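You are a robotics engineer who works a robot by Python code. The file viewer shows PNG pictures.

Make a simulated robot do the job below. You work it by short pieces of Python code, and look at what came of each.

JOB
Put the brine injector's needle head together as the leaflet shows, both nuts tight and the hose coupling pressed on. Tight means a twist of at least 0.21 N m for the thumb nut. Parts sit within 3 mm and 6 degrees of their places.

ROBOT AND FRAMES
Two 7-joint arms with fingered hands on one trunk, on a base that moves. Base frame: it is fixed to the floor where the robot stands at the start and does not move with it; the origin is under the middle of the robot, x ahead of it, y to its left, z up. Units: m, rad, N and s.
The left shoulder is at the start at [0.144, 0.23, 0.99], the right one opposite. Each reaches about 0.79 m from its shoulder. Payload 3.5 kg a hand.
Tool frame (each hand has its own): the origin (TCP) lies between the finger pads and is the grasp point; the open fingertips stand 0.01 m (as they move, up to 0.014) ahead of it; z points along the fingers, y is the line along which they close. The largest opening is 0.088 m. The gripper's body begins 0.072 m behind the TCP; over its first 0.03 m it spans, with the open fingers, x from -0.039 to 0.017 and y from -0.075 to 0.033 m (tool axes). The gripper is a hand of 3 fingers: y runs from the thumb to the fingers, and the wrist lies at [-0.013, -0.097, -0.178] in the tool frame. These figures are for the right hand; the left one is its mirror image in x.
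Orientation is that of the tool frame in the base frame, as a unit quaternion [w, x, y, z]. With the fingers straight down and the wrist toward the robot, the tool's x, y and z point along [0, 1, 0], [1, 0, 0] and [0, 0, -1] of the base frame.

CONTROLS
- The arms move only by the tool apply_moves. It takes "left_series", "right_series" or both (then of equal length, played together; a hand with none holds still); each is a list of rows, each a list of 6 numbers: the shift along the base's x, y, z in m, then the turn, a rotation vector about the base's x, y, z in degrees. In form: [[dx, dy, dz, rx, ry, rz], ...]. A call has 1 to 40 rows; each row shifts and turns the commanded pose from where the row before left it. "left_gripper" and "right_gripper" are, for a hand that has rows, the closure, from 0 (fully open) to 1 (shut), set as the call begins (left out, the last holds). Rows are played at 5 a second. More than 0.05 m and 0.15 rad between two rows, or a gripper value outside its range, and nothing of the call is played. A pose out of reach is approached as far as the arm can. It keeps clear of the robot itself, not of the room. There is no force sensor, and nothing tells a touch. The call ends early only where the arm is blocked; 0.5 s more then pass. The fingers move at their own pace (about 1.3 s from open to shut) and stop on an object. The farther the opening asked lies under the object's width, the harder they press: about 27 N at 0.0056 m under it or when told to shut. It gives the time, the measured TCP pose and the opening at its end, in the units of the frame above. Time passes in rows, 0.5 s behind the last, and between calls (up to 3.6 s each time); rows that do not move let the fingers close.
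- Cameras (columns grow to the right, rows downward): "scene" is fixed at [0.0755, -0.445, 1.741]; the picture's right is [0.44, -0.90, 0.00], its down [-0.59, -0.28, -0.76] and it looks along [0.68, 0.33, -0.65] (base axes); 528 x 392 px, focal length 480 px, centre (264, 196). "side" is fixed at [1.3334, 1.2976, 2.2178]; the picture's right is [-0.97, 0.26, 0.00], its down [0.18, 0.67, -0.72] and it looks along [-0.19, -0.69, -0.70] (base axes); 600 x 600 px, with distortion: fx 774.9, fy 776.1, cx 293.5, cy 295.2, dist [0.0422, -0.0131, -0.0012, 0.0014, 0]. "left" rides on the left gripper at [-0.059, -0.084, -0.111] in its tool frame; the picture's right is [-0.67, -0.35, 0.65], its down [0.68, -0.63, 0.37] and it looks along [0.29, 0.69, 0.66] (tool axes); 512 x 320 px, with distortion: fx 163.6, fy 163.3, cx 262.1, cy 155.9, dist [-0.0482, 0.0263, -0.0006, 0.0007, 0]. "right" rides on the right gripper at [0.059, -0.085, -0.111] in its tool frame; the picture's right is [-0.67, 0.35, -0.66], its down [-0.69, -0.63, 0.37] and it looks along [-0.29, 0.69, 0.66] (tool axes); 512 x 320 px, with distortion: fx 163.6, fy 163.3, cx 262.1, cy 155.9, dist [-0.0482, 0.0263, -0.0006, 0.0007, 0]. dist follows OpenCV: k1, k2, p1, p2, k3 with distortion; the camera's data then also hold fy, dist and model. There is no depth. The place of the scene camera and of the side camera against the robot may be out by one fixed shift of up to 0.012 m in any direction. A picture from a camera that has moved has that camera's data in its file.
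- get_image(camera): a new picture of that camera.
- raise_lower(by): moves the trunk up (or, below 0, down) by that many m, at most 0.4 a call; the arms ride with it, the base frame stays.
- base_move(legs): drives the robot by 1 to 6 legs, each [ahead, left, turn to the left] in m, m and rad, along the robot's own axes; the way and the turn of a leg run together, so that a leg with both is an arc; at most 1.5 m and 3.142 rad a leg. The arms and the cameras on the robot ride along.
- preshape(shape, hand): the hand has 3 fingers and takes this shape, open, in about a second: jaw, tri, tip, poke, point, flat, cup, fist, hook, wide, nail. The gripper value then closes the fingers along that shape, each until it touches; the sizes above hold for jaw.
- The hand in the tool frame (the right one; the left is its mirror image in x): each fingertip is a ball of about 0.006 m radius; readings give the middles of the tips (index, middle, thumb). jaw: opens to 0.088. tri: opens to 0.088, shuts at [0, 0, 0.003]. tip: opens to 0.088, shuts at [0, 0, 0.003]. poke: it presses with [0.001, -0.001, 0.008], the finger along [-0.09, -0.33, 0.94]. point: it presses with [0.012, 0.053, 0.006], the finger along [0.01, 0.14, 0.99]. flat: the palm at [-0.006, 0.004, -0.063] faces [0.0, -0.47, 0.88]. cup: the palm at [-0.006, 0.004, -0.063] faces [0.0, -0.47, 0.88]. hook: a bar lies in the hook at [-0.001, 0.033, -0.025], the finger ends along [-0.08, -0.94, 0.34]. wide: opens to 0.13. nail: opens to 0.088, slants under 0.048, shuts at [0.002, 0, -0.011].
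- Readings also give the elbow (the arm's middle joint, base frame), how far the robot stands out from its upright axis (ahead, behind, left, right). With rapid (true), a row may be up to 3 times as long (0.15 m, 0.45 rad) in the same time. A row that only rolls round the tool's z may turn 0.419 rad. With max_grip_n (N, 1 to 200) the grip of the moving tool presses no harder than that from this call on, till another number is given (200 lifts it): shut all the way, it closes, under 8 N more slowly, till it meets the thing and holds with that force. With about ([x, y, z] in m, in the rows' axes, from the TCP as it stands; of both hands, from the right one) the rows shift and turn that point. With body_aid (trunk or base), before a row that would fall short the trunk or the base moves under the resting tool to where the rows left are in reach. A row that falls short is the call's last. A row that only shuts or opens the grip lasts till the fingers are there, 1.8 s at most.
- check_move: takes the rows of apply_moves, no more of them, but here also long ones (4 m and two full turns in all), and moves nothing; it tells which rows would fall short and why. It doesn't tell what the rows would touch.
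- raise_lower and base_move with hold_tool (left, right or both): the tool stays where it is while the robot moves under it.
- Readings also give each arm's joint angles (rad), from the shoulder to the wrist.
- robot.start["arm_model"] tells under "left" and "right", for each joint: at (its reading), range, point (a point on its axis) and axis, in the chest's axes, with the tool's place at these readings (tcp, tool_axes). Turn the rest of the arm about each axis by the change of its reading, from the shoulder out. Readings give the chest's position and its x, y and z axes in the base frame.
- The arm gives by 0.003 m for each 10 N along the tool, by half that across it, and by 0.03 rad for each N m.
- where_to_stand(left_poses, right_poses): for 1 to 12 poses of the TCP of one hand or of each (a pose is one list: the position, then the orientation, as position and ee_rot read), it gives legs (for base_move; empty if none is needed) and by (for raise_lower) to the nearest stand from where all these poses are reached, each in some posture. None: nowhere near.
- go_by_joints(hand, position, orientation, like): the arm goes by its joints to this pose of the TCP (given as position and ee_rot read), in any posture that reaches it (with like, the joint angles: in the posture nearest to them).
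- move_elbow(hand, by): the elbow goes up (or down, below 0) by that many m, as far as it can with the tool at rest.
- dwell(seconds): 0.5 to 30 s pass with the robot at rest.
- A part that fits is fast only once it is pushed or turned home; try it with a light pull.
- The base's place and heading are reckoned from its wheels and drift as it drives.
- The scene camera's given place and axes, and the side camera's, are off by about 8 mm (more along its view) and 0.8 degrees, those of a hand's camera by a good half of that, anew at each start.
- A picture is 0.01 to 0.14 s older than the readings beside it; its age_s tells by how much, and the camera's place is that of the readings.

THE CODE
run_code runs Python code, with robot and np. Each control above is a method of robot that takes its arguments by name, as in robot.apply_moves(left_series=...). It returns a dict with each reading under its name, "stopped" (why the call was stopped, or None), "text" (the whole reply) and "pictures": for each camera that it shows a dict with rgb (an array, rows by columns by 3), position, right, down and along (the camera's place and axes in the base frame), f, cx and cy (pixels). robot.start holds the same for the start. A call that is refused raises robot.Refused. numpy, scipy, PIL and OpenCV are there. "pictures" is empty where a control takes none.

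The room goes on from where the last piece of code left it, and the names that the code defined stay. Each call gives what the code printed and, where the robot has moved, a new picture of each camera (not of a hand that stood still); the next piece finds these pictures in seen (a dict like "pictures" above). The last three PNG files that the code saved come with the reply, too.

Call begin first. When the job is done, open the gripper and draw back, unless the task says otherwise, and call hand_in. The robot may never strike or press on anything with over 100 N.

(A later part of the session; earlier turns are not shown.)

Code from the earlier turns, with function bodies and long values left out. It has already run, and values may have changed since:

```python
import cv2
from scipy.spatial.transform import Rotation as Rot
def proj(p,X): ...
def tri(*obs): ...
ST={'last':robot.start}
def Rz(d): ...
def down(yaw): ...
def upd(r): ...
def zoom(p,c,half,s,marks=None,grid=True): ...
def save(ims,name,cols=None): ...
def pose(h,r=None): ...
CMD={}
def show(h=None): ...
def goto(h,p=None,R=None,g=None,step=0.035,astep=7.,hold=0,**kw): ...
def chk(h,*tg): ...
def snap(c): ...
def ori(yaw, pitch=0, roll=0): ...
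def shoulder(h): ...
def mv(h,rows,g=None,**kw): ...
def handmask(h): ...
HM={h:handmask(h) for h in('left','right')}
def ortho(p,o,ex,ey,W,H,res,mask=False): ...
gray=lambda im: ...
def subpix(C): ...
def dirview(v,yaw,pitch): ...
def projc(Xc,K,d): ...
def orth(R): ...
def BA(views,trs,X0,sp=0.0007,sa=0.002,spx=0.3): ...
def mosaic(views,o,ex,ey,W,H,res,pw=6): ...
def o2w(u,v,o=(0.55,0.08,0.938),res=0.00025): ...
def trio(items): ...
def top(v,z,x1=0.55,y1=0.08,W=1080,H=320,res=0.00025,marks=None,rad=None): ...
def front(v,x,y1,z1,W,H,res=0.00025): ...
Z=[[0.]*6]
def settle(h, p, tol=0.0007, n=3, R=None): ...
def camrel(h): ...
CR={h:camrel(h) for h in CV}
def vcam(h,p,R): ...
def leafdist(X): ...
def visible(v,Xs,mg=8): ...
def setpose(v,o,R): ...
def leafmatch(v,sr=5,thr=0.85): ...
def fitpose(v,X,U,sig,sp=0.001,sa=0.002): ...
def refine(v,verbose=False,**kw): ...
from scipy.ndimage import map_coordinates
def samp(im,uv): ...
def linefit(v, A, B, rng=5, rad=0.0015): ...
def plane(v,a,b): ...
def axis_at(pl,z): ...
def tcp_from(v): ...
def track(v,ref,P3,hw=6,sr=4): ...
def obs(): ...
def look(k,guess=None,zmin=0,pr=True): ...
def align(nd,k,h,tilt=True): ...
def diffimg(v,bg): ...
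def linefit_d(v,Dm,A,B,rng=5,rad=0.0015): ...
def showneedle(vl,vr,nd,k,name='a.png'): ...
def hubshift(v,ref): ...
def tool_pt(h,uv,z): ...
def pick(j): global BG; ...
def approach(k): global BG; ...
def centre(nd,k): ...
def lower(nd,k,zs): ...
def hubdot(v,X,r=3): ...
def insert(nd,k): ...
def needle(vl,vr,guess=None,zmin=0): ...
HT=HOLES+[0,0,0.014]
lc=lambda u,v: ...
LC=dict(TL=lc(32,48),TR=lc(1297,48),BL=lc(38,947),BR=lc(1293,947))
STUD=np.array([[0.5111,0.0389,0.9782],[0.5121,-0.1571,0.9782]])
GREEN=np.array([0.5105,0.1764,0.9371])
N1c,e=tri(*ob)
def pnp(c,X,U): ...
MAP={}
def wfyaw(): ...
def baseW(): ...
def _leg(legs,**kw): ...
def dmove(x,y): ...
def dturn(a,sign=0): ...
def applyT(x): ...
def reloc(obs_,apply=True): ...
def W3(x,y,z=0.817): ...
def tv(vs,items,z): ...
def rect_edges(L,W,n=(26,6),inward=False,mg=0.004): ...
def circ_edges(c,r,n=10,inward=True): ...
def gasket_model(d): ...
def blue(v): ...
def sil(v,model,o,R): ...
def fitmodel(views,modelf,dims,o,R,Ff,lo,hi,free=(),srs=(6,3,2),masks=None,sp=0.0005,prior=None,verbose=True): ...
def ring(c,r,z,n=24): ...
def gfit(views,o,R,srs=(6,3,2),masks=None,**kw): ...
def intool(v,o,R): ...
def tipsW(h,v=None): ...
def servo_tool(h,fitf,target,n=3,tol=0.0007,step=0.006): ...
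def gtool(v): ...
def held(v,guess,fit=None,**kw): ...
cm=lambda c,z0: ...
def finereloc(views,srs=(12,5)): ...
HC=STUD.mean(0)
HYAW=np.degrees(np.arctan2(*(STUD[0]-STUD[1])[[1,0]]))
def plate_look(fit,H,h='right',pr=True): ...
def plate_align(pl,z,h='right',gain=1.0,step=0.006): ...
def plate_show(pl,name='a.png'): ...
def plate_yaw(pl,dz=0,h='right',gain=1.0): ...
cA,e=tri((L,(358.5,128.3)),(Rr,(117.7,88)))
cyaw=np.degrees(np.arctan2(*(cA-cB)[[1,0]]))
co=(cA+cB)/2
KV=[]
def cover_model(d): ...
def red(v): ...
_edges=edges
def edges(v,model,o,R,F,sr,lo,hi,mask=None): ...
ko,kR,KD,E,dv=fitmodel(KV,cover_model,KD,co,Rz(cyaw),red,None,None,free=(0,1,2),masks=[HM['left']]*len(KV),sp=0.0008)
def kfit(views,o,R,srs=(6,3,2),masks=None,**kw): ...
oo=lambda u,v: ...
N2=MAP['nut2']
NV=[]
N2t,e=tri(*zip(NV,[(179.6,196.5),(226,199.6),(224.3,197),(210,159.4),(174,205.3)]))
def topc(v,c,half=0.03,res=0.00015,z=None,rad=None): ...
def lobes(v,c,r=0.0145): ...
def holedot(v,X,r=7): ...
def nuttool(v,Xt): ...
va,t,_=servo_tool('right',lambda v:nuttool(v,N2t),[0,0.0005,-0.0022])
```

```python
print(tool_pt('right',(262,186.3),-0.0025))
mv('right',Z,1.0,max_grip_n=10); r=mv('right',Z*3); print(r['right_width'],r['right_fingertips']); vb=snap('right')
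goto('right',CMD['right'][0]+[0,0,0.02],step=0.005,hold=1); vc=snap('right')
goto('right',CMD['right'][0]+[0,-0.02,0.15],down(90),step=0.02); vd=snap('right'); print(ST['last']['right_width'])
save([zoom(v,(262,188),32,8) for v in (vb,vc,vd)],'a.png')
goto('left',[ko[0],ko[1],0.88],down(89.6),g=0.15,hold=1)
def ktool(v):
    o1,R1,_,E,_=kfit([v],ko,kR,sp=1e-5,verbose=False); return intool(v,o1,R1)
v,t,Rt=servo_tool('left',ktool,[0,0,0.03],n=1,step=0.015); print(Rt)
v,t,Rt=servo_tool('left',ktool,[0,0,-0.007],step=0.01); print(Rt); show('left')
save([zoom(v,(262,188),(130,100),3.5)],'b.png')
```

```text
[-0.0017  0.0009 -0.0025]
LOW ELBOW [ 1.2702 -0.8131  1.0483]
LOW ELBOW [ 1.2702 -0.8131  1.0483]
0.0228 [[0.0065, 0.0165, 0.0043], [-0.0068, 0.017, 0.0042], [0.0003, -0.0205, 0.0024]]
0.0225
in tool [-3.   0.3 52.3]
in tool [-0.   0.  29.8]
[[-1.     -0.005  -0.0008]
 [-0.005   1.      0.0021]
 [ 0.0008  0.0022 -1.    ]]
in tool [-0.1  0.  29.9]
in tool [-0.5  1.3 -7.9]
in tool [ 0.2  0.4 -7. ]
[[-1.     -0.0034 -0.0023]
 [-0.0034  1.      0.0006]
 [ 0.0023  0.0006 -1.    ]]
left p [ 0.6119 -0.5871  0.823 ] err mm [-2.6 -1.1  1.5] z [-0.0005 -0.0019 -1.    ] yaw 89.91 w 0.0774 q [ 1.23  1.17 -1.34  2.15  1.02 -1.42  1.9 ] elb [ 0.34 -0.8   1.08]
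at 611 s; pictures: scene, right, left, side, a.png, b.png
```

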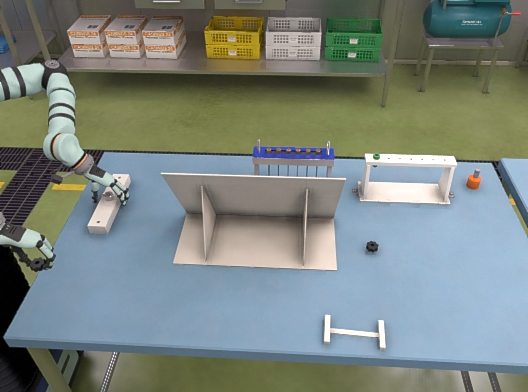

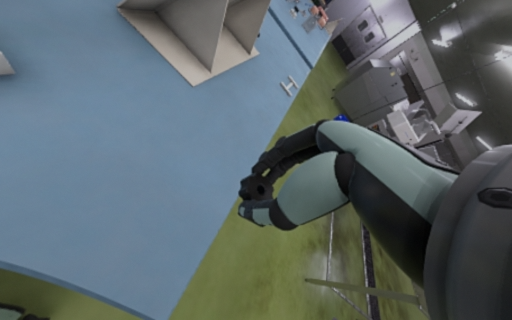

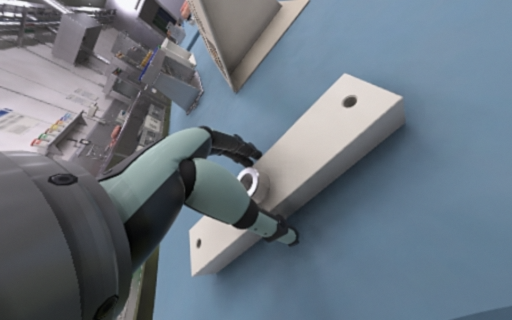

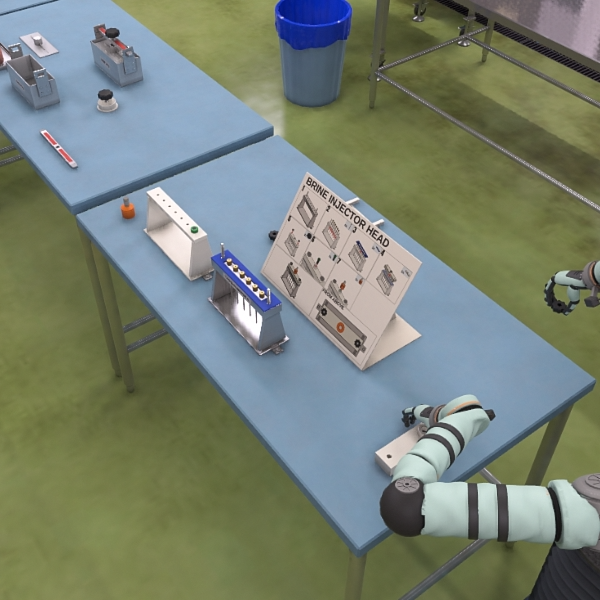

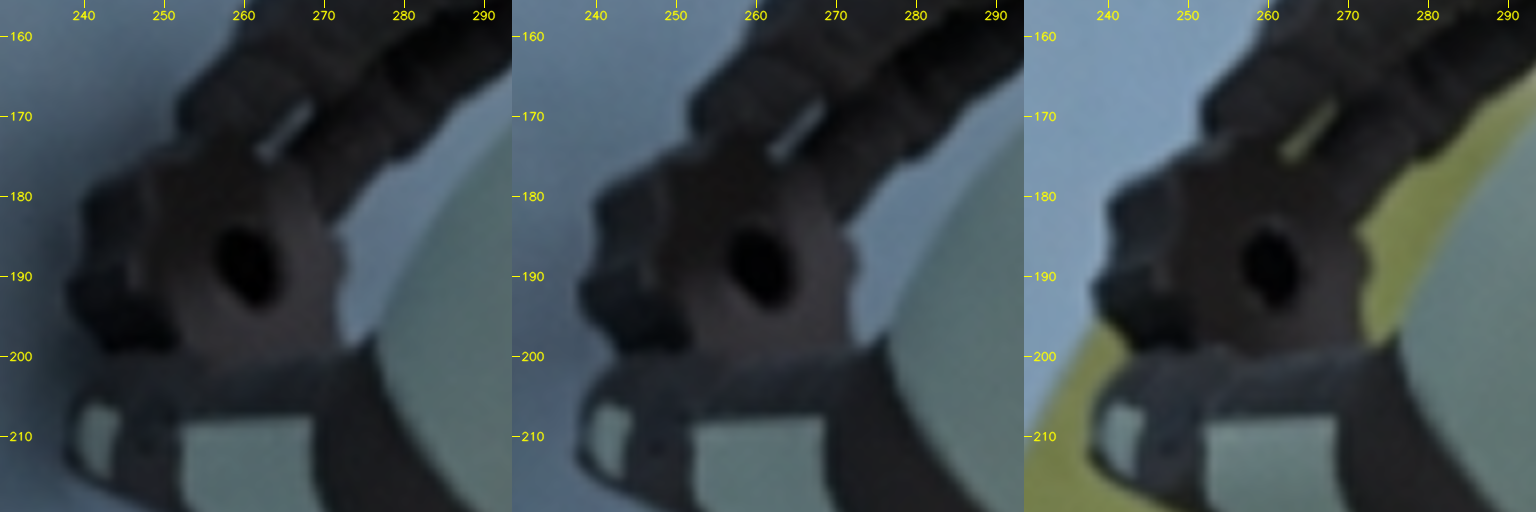

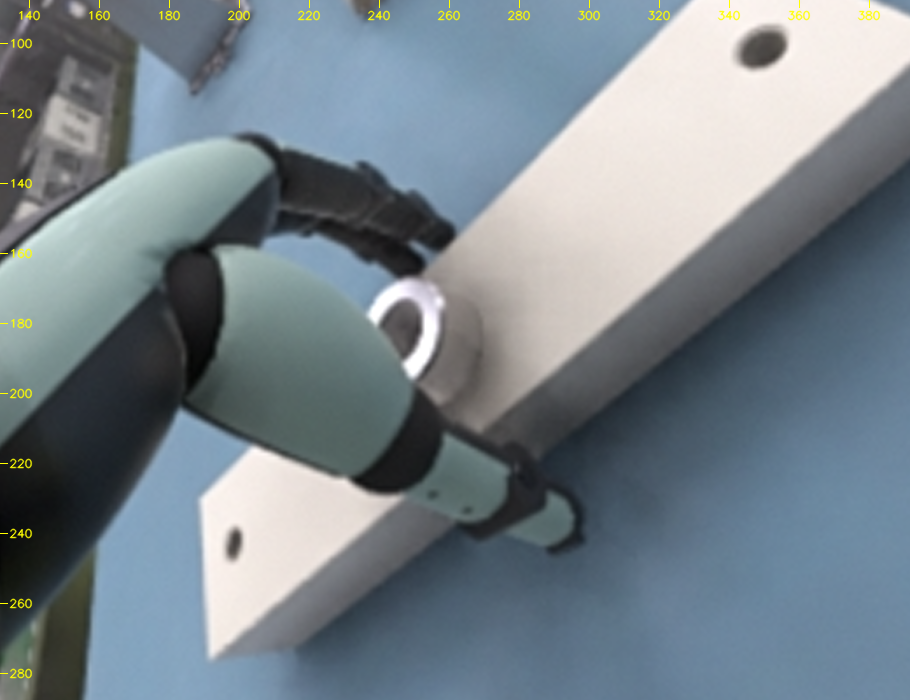

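```python
mv('left',Z,0.3); mv('left',Z,1.0,max_grip_n=25); r=mv('left',Z*3); print(r['left_width'],r['left_fingertips'],r['right_width'])
KH=(t,Rt); KH,_,_=held(snap('left'),KH,kfit)
goto('left',CMD['left'][0]+[0,0,0.015],step=0.004,hold=1); KH,_,_=held(snap('left'),KH,kfit); show('left')
mv('left',[[0,0.012,0,0,0,0],[0,-0.012,0,0,0,0],[0.012,0,0,0,0,0],[-0.012,0,0,0,0,0],[0,0,0.012,0,0,0],[0,0,-0.012,0,0,0]]*2); KH,_,_=held(snap('left'),KH,kfit)
upd(robot.dwell(seconds=10)); KH,_,_=held(snap('left'),KH,kfit); print(ST['last']['left_fingertips'])
```

```text
0.0386 [[-0.0072, 0.027, 0.004], [0.0081, 0.0273, 0.0028], [0.0007, -0.0295, 0.0034]] 0.0217
held [ 0.2 -0.5 -7.2] rot deg [0.07 0.12 0.12] n 82 w 0.0386
held [ 0.4 -0.7 -6.8] rot deg [ 0.16 -1.07 -0.79] n 81 w 0.0381
left p [ 0.613  -0.5872  0.838 ] err mm [-1.5 -1.3  1.5] z [ 0.0014 -0.0025 -1.    ] yaw 89.91 w 0.0381 q [ 1.26  1.19 -1.33  2.17  1.08 -1.44  1.89] elb [ 0.34 -0.79  1.09]
held [ 1.  -0.6 -6.6] rot deg [ 0.09 -1.23  0.52] n 82 w 0.038
held [ 0.5 -0.7 -6.5] rot deg [-0.03 -1.31  0.08] n 81 w 0.0378
[[-0.0072, 0.027, 0.004], [0.0064, 0.0276, 0.0045], [0.0004, -0.0291, 0.0024]]
at 629 s; pictures: scene, left, side
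```

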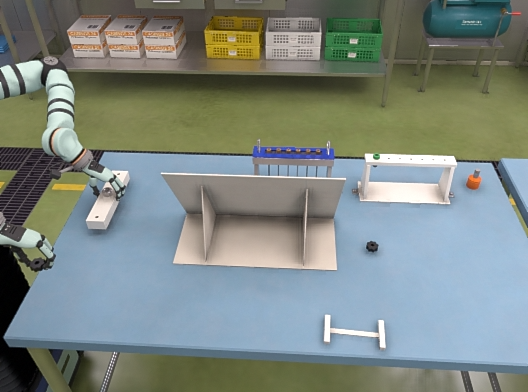

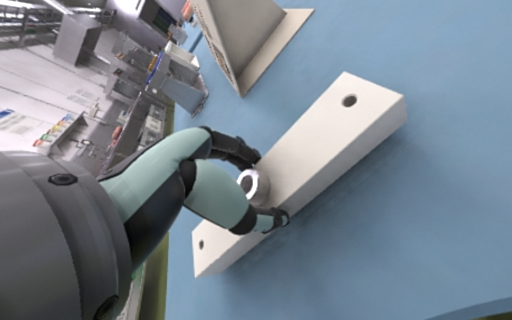

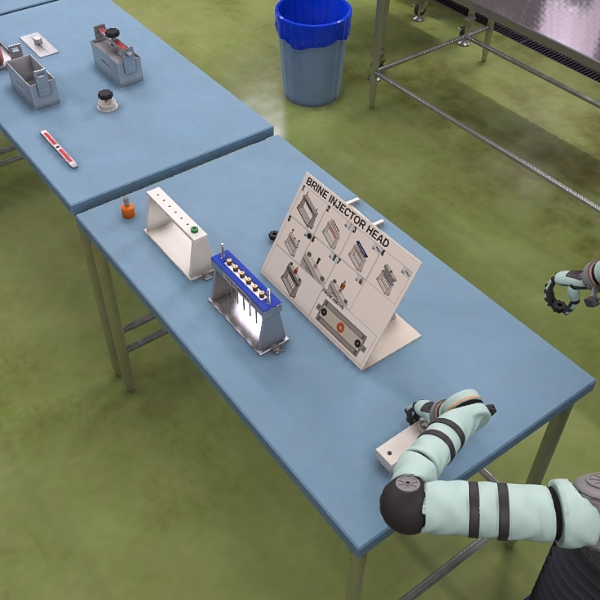

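```python
goto('left',[0.60,-0.60,0.95],step=0.02); goto('left',[0.58,-0.62,1.11],down(90),step=0.025); goto('right',[1.02,-0.62,1.11],down(90))
KH,_,_=held(snap('left'),KH,kfit)
dmove(0.8,-1.2); dmove(-0.24,-1.2); KH,_,_=held(snap('left'),KH,kfit); dturn(90)
dmove(-0.24,-0.06); dturn(0)
L,Rr=snap('left'),snap('right'); KH,_,_=held(L,KH,kfit)
pp=np.array([LC['TL'],LC['TR'],LC['BL'],LC['BR'],N1c,GREEN,HT[0],HT[5]])
save([zoom(L,(380,100),(132,100),4.5,proj(L,pp)),zoom(Rr,(200,100),(132,100),4.5,proj(Rr,pp))],'a.png',1)
```

```text
held [ 0.2 -1.1 -6. ] rot deg [ 0.01 -1.36  0.49] n 82 w 0.0373
base [ 0.8   -1.201 90.416]
base [-0.236 -1.198 90.703]
held [ 0.3 -1.2 -6.1] rot deg [ 0.08 -1.64  0.67] n 80 w 0.0371
base [-0.234 -1.197 90.015]
base [-0.245 -0.055 90.302]
base [-0.24  -0.061  2.123]
held [-0.2 -1.1 -5.7] rot deg [ 0.09 -1.37 -0.81] n 83 w 0.0368
at 652 s; pictures: scene, right, left, side, a.png
```

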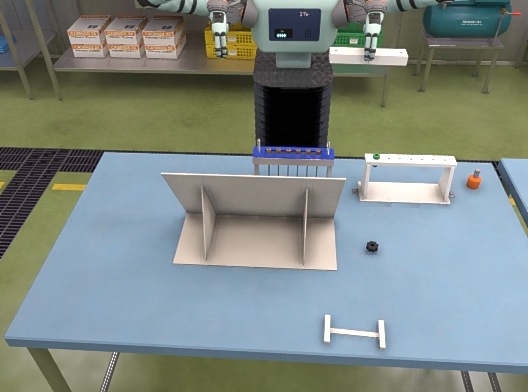

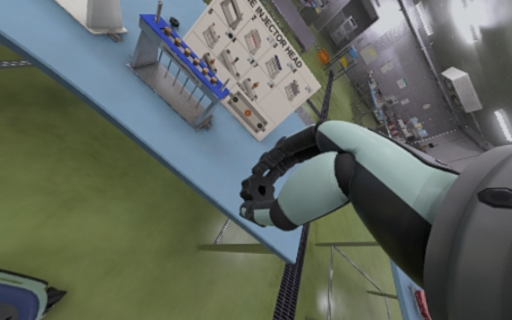

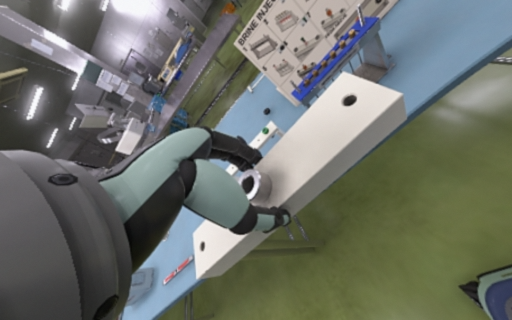

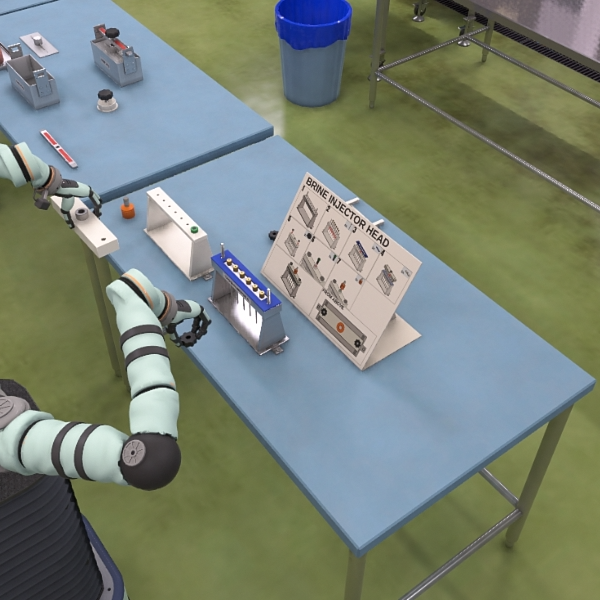

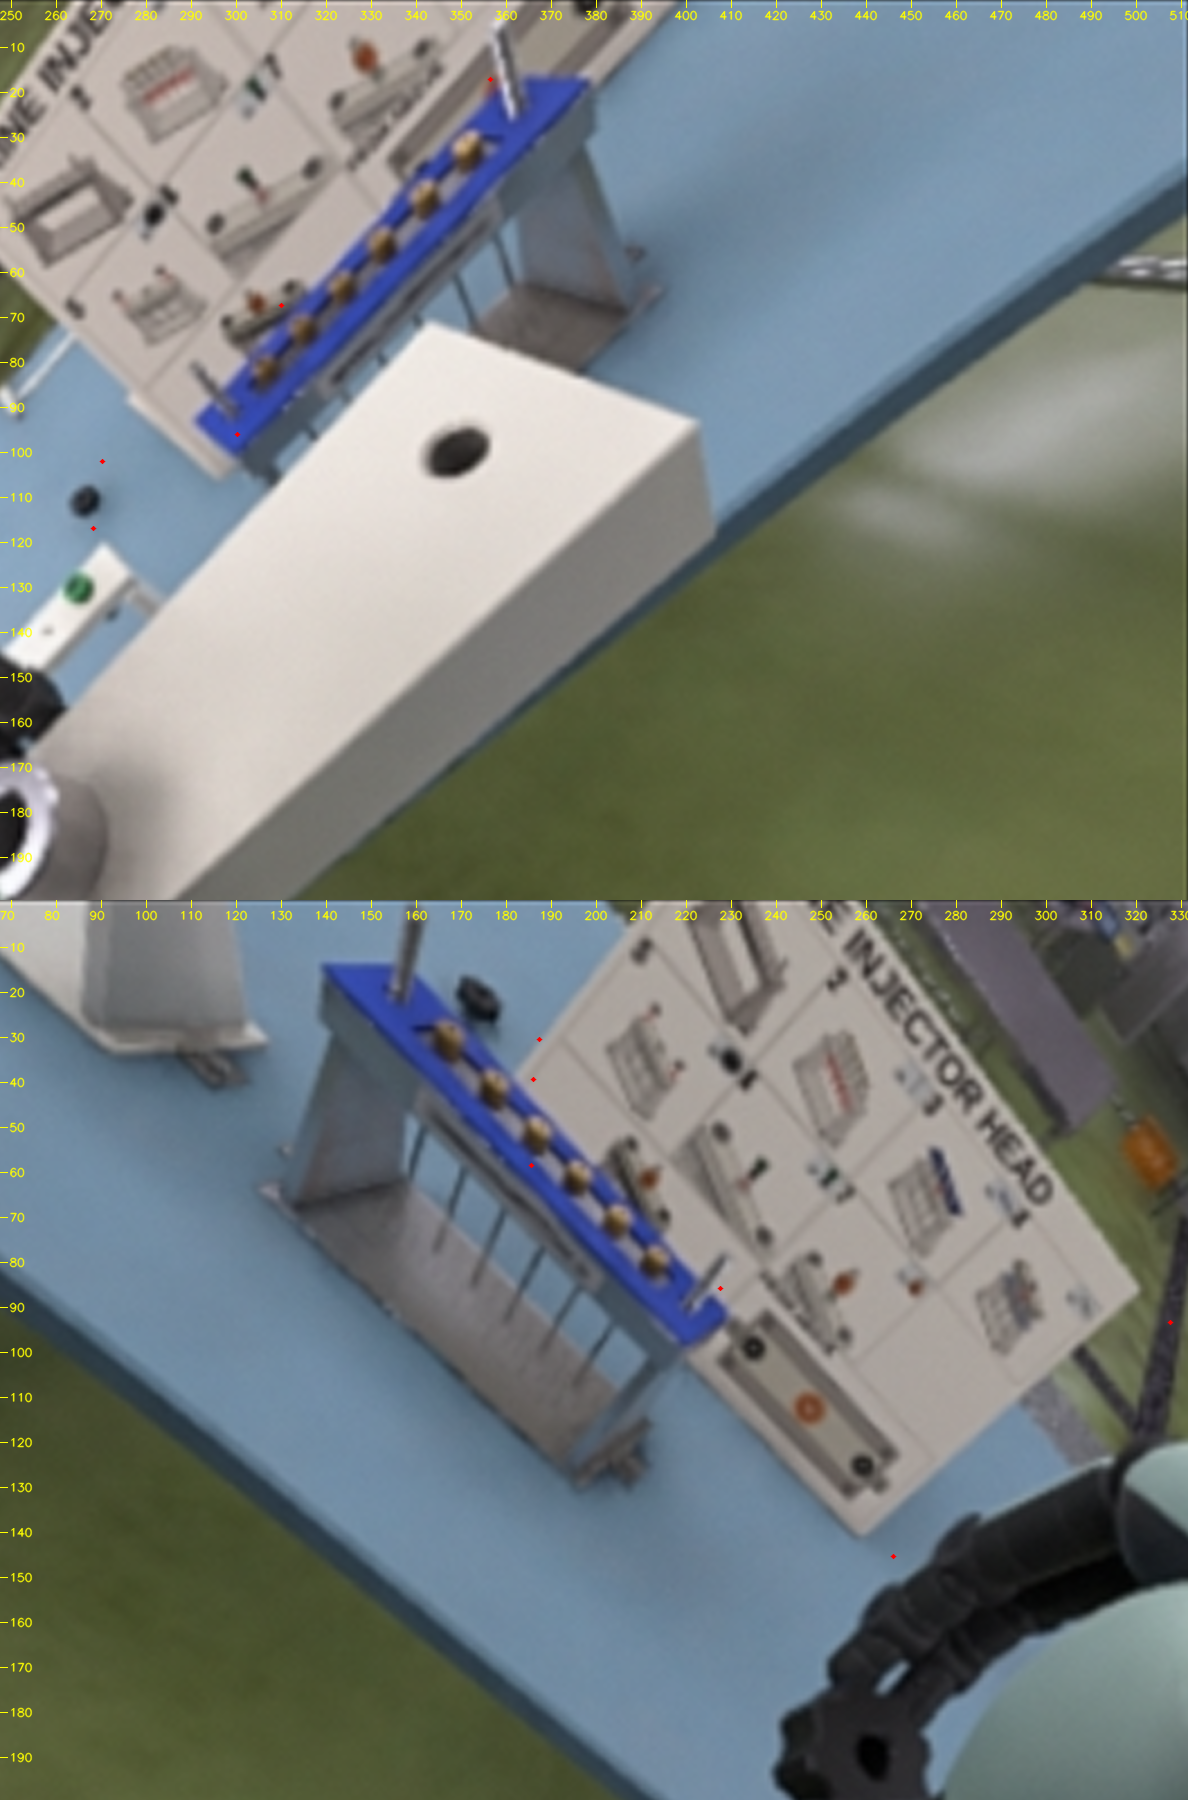

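```python
reloc([(L,LC['BL'],(296,105.5)),(L,N1c,(266.5,110.7)),(L,GREEN,(264.3,129.3)),(L,HT[0],(305.5,80.3)),(L,HT[5],(350.5,31.5)),(Rr,N1c,(173.7,21.5)),(Rr,LC['TR'],(320.7,86)),(Rr,LC['BR'],(259.3,140.7)),(Rr,HT[0],(167.7,28.5))])
finereloc([L,Rr]); dturn(0); dmove(0.0,-0.05)
L,Rr=snap('left'),snap('right'); finereloc([L,Rr],(16,5))
Ro=ori(85,0,15); pO=np.array([0.575,-0.30,1.06])-Ro@CR['right'][0]; print(pO,chk('right',(pO+[0,-0.03,0.09],Ro),(pO,Ro))[:50])
goto('right',pO+[0,-0.03,0.09],Ro); goto('right',pO,hold=1); show('right')
goto('left',[HC[0],HC[1],1.08],down(HYAW-90),step=0.025); goto('left',[HC[0],HC[1],1.025],step=0.012,hold=2); show('left')
pl=plate_look(kfit,KH,'left'); vh,vo=pl['v']
save([zoom(vh,(295,170),(130,120),3,np.r_[pl['E'][0][1],proj(vh,STUD)]),zoom(vo,(200,90),(130,90),3,np.r_[pl['E'][1][1],proj(vo,STUD)])],'a.png')
```

```text
reloc [ 0.0203 -0.0123 -1.508 ] rms 0.38 max 0.83
54 reloc [ 0.0017 -0.0044  0.3245] rms 0.15 max 0.46
54 reloc [ 0.     -0.0004  0.0313] rms 0.16 max 0.49
[-0.2181 -0.0777  0.9712]
base [-0.219 -0.078  0.112]
base [-0.002 -0.045 -0.06 ]
53 reloc [-0.0018  0.0031 -0.3159] rms 0.27 max 0.98
53 reloc [ 0.0001  0.0002 -0.0122] rms 0.27 max 0.95
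[-0.0041 -0.0413 -0.3883]
[ 0.6376 -0.2003  0.9773] every row is in reach
right fingertips at the last
right p [ 0.6398 -0.2004  0.9773] err mm [ 2.2 -0.1  0. ] z [-0.0016  0.2596 -0.9657] yaw 84.69 w 0.0222 q [ 1.38  0.69 -0.57  0.83  2.41 -1.79 -0.59] elb [ 0.36 -0.39  1.07]
left p [ 0.5096 -0.0605  1.024 ] err mm [-2.  -1.4 -1. ] z [-0.0027  0.0008 -1.    ] yaw 0.36 w 0.0368 q [ 1.93  0.69 -1.34  1.82  1.76 -1.83  2.17] elb [0.37 0.24 1.21]
holes-studs mm [[-4.6, -1.5, 46.7], [-2.8, -1.3, 53.2]] normal deg [0.1 1.9] n [81, 18] held [ 0.7 -0.7 -5.5] cam-cmd [-3.  -2.1 -0.7]
at 665 s; pictures: scene, right, left, side, a.png
```

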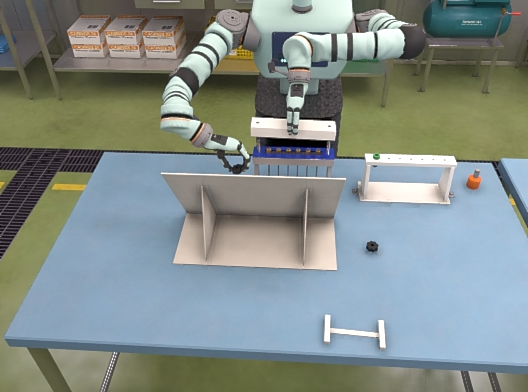

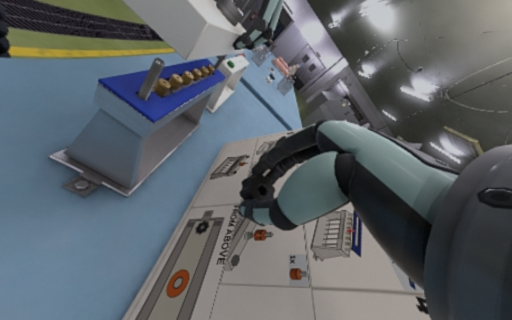

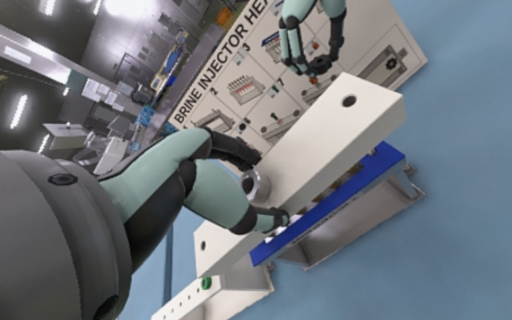

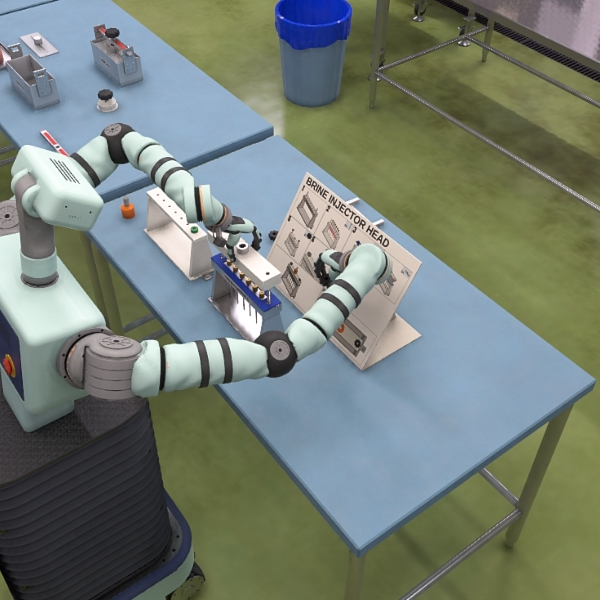

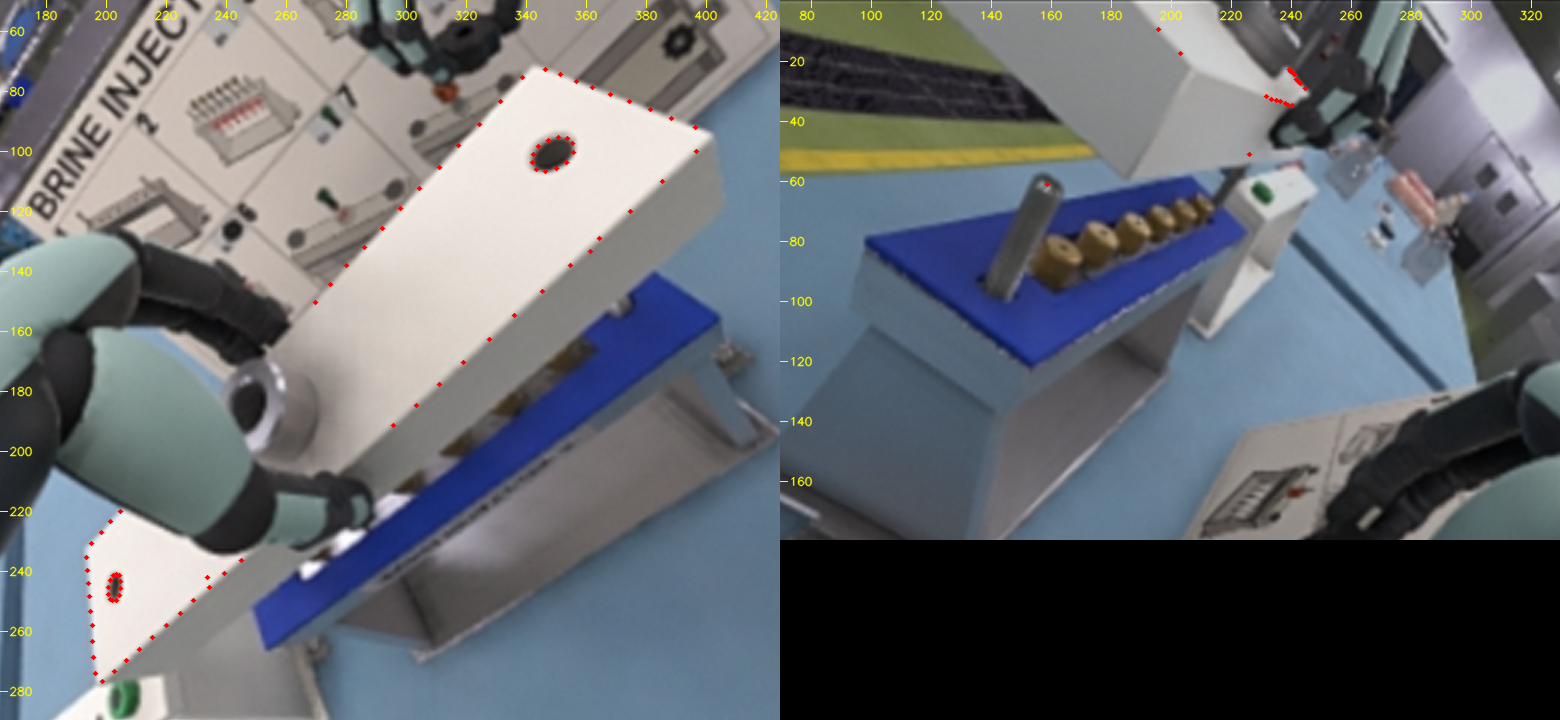

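```python
KT=0.028
def cover_look(H,pr=True):
    vh=refine(snap('left')); vo=refine(snap('right')); p,R=tcp_from(vh)
    o,Rr_,_,E,dv=kfit([vh],p+R@H[0],R@H[1],sp=1e-5,verbose=False); H=intool(vh,o,Rr_)
    ax=Rr_[:,0]*np.sign(Rr_[1,0]); ob=o-KT*Rr_[:,2]; hs=np.array([ob+0.098*ax,ob-0.098*ax]); miss=hs-STUD
    if pr: print('bottom holes-studs mm',np.round(miss*1000,1).tolist(),'normal deg',np.round(np.degrees(Rr_[:2,2]),1),'n',len(E[0][0]),'held',np.round(H[0]*1000,1),'cam-cmd',np.round((p-CMD['left'][0])*1000,1))
    return dict(o=ob,ot=o,R=Rr_,H=H,p=p,E=E,v=(vh,vo),miss=miss,ax=ax)
def cover_show(pl,name='a.png'):
    vh,vo=pl['v']; cs=np.array([pl['ot']+pl['R']@[a,b,c] for a in(-.115,.115) for b in(-.025,.025) for c in(0,-KT)])
    save([zoom(vh,(295,170),(130,120),3,proj(vh,cs)),zoom(vo,(170,65),(80,65),5.5,np.r_[proj(vo,cs),proj(vo,STUD)])],name)
pl=cover_look(pl['H']); plate_align(pl,0.989,'left'); pl=cover_look(pl['H'])
for i in range(3):
    plate_align(pl,0.983,'left',gain=0.8); pl=cover_look(pl['H'])
    if np.abs(pl['miss'][:,:2]).max()<0.0006: break
cover_show(pl)
```

```text
bottom holes-studs mm [[-4.9, -2.4, 18.5], [-3.3, -2.3, 25.2]] normal deg [0.1 2. ] n 81 held [ 0.7 -1.1 -5.3] cam-cmd [-3.  -2.1 -0.7]
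bottom holes-studs mm [[1.1, 1.0, 8.4], [1.4, 1.0, 8.0]] normal deg [-0.4 -0.1] n 82 held [ 0.5 -1.  -5.3] cam-cmd [-2.  -0.9 -1.6]
bottom holes-studs mm [[0.4, 0.4, 3.9], [0.0, 0.4, 4.2]] normal deg [-0.1  0.1] n 77 held [ 0.6 -1.1 -5.3] cam-cmd [-1.9 -0.8 -0.8]
at 666 s; pictures: scene, left, side, a.png
```

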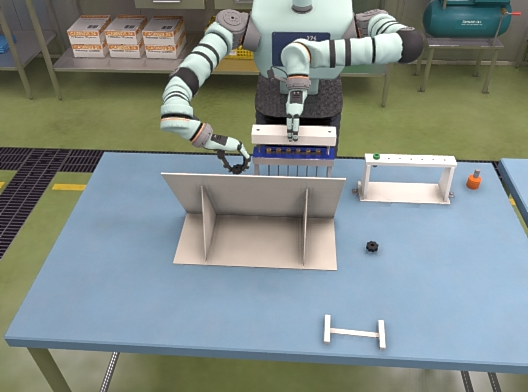

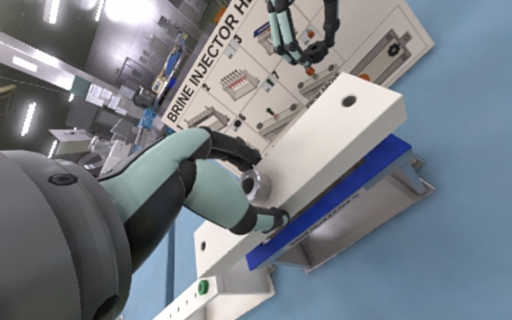

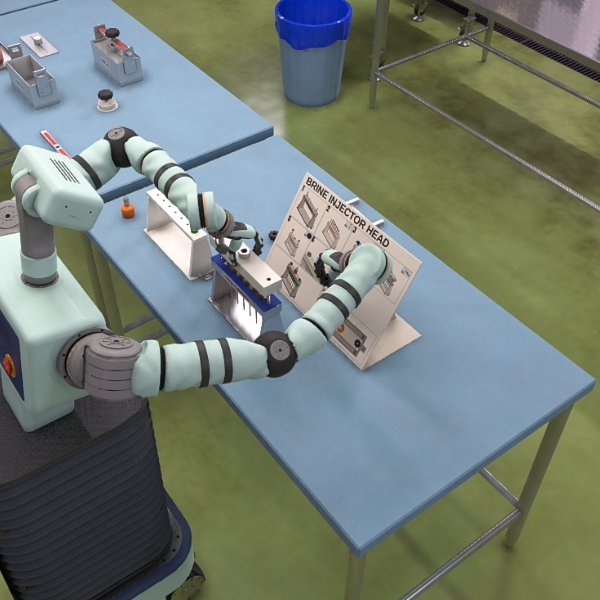

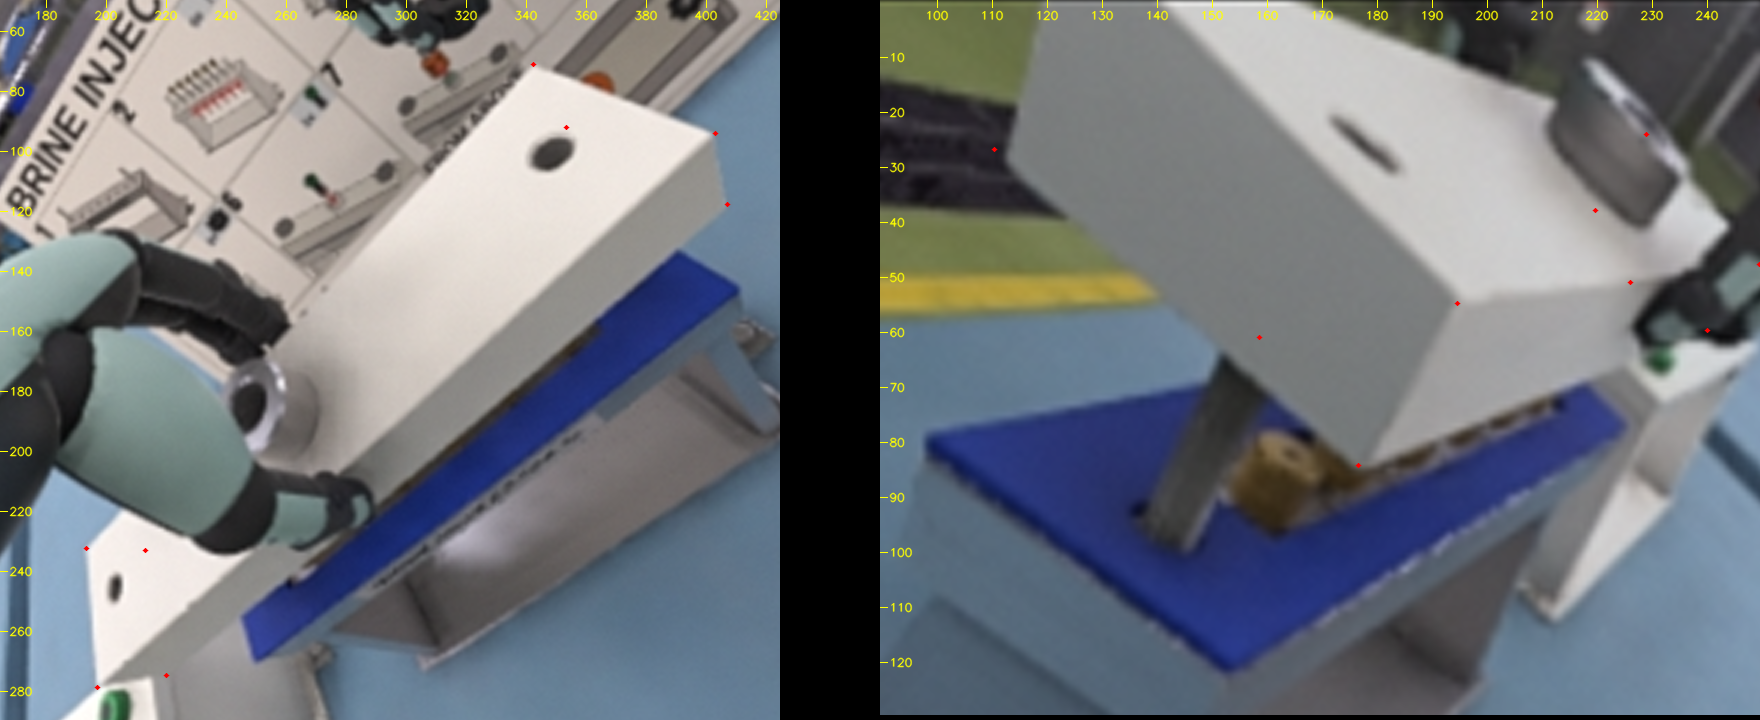

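```python
def cover_step(pl,z,gain=0.6,bias=np.zeros(2),level=False):
    a=(HYAW-np.degrees(np.arctan2(pl['ax'][1],pl['ax'][0])))*gain; d=np.r_[(HC[:2]+bias-pl['o'][:2])*gain,z-pl['o'][2]]; Rw=Rz(a)
    if level: Rw=Rw@Rot.from_rotvec(np.cross(pl['R'][:,2],[0,0,1.])*0.7).as_matrix(); d[:2]-=((Rw-np.eye(3))@(pl['o']-pl['p']))[:2]
    goto('left',CMD['left'][0]+d,Rw@CMD['left'][1],step=0.002,astep=0.6,hold=1); return cover_look(pl['H'])
for z in (0.9805,0.9775,0.974):
    pl=cover_step(pl,z,bias=np.array([-0.0003,0]))
    if np.abs(pl['R'][:2,2]).max()>0.015 or abs(pl['o'][2]-z)>0.002: print('caught?'); break
cover_show(pl)
```

```text
bottom holes-studs mm [[0.4, -0.2, 0.1], [0.7, -0.1, 0.2]] normal deg [-0.3  0. ] n 74 held [ 0.6 -1.1 -5.2] cam-cmd [-1.4 -1.1 -1.3]
bottom holes-studs mm [[0.3, 0.0, -3.6], [0.0, 0.0, 0.6]] normal deg [0.  1.2] n 78 held [ 1.  -1.2 -5.4] cam-cmd [-1.  -0.8 -0.6]
caught?
at 668 s; pictures: scene, left, side, a.png
```

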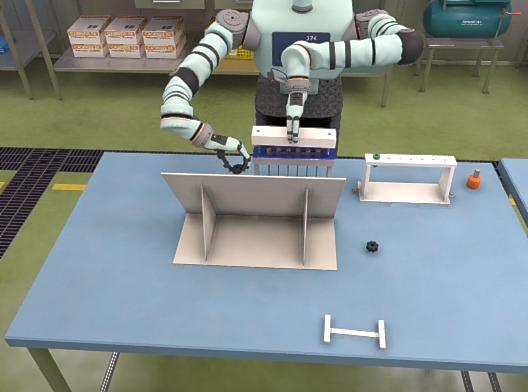

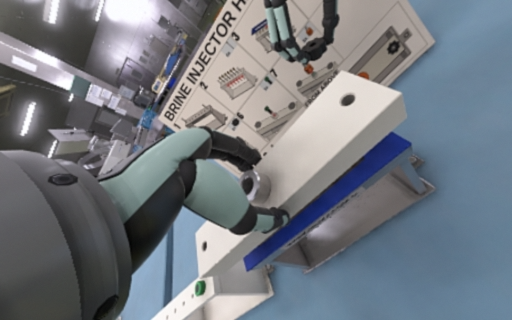

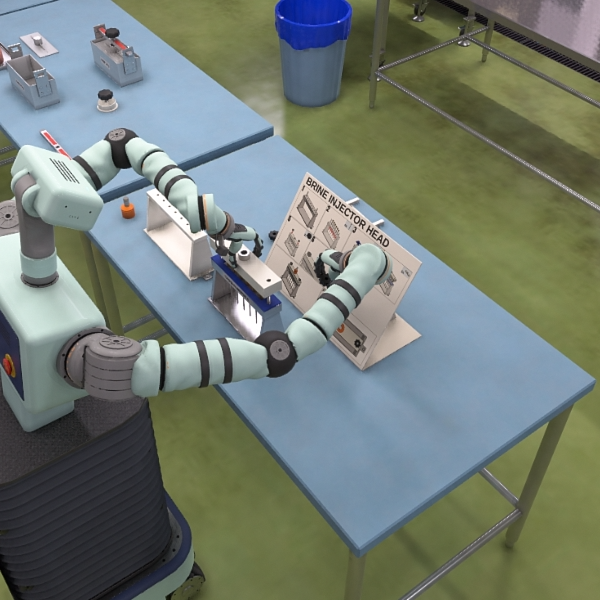

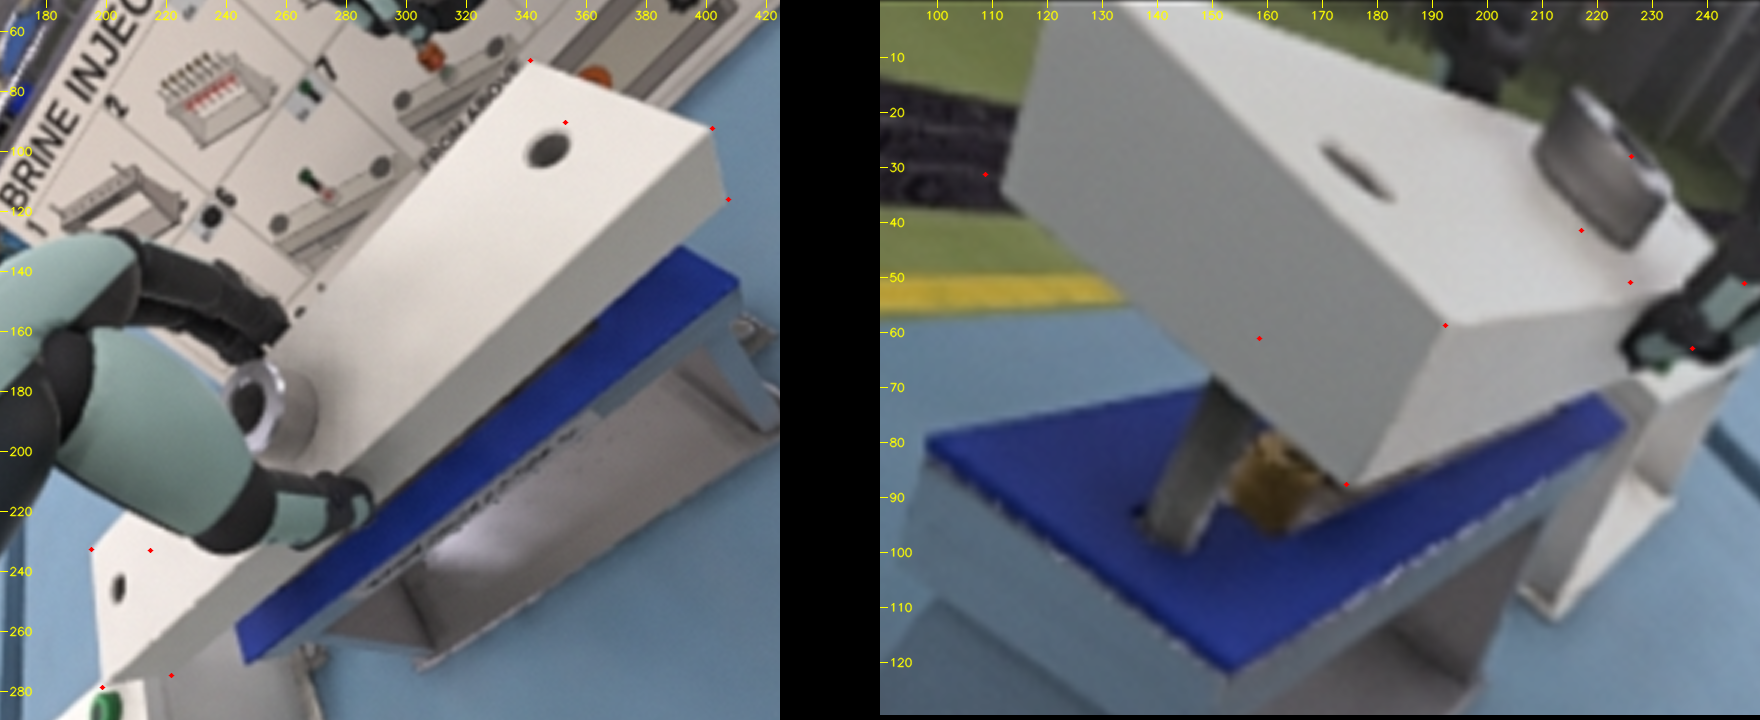

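```python
def endview(v,y,x0=0.475,z1=1.015,W=500,H=620,res=0.00015):
    im=ortho(v,[x0,y,z1],[1,0,0],[0,0,-1],W,H,res).copy()
    for x in np.arange(np.ceil(x0*200),(x0+W*res)*200)/200:
        u=int(round((x-x0)/res)); cv2.line(im,(u,0),(u,H),(255,255,0),1) if False else None; cv2.line(im,(u,0),(u,7),(255,255,0),1); cv2.putText(im,'%d'%round(x*1000),(u-10,18),0,0.3,(255,255,0),1,cv2.LINE_AA)
    for z in np.arange(np.floor(z1*200),(z1-H*res)*200,-1)/200:
        u=int(round((z1-z)/res)); cv2.line(im,(0,u),(6,u),(255,255,0),1); cv2.putText(im,'%d'%round(z*1000),(8,u+4),0,0.3,(255,255,0),1,cv2.LINE_AA)
    for x in (0.5121-0.025,0.5121,0.5121+0.025):
        u=int(round((x-x0)/res)); im[::6,u]=(255,0,0)
    return im
vh,vo=pl['v']
save([endview(vo,-0.1741),endview(vo,-0.1571)],'a.png')
for nm,(a,b) in {'top near':((341.3,69.7),(193.3,58.5)),'bottom near(x-)':((407.2,116),(111.3,33.5))}.items(): print(nm,*tri((vh,a),(vo,b)))
print([pl['ot']+pl['R']@[a,b,c] for a in(-.115,.115) for b in(-.025,.025) for c in(0,-KT)])
```

```text
top near [ 0.5372 -0.1731  1.0089] [0.0004, 0.0004]
bottom near(x-) [ 0.4879 -0.174   0.9803] [0.0006, 0.0006]
[array([0.4863, 0.0564, 1.0039]), array([0.4863, 0.0558, 0.9759]), array([0.5363, 0.0566, 1.0039]), array([0.5363, 0.056 , 0.9759]), array([ 0.4872, -0.1735,  1.0087]), array([ 0.4872, -0.1741,  0.9807]), array([ 0.5372, -0.1734,  1.0087]), array([ 0.5372, -0.174 ,  0.9807])]
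at 668 s; pictures: a.png
```

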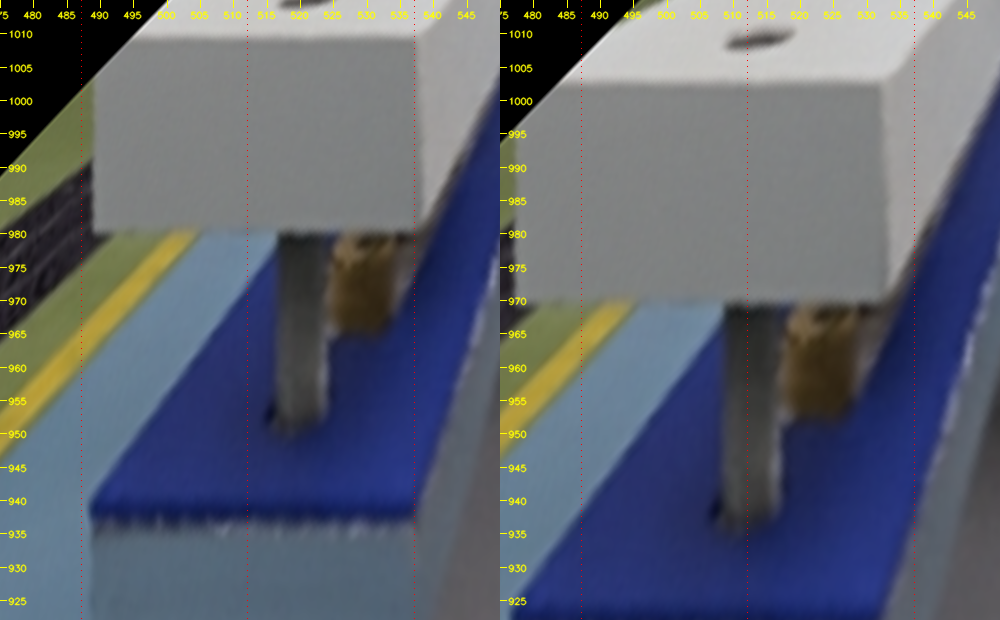

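```python
def rot_about(h,c,Rw,d=np.zeros(3),**kw):
    p,R=CMD[h]; pa=pose(h)[0]; goto(h,p+(Rw-np.eye(3))@(pa-c)+d,Rw@R,**kw)
rot_about('left',STUD[0],Rz(-np.degrees(0.001/0.196)),step=0.001,astep=0.2,hold=1); pl=cover_look(pl['H']); e1=endview(pl['v'][1],-0.1741)
mv('left',[[0,0,-0.001,0,0,0]]*2+Z); pl=cover_look(pl['H'])
save([e1,endview(pl['v'][1],-0.1741)],'a.png')
```

```text
bottom holes-studs mm [[0.8, 0.6, -1.5], [-0.7, 0.6, -3.5]] normal deg [-0.2 -0.6] n 78 held [ 0.4 -1.  -5.2] cam-cmd [-0.8 -0.5 -1.4]
bottom holes-studs mm [[1.0, 0.9, -4.1], [-1.2, 0.9, -4.2]] normal deg [ 0. -0.] n 79 held [ 0.7 -1.1 -5.2] cam-cmd [-0.8 -0.3 -1.1]
at 669 s; pictures: scene, side, a.png
```

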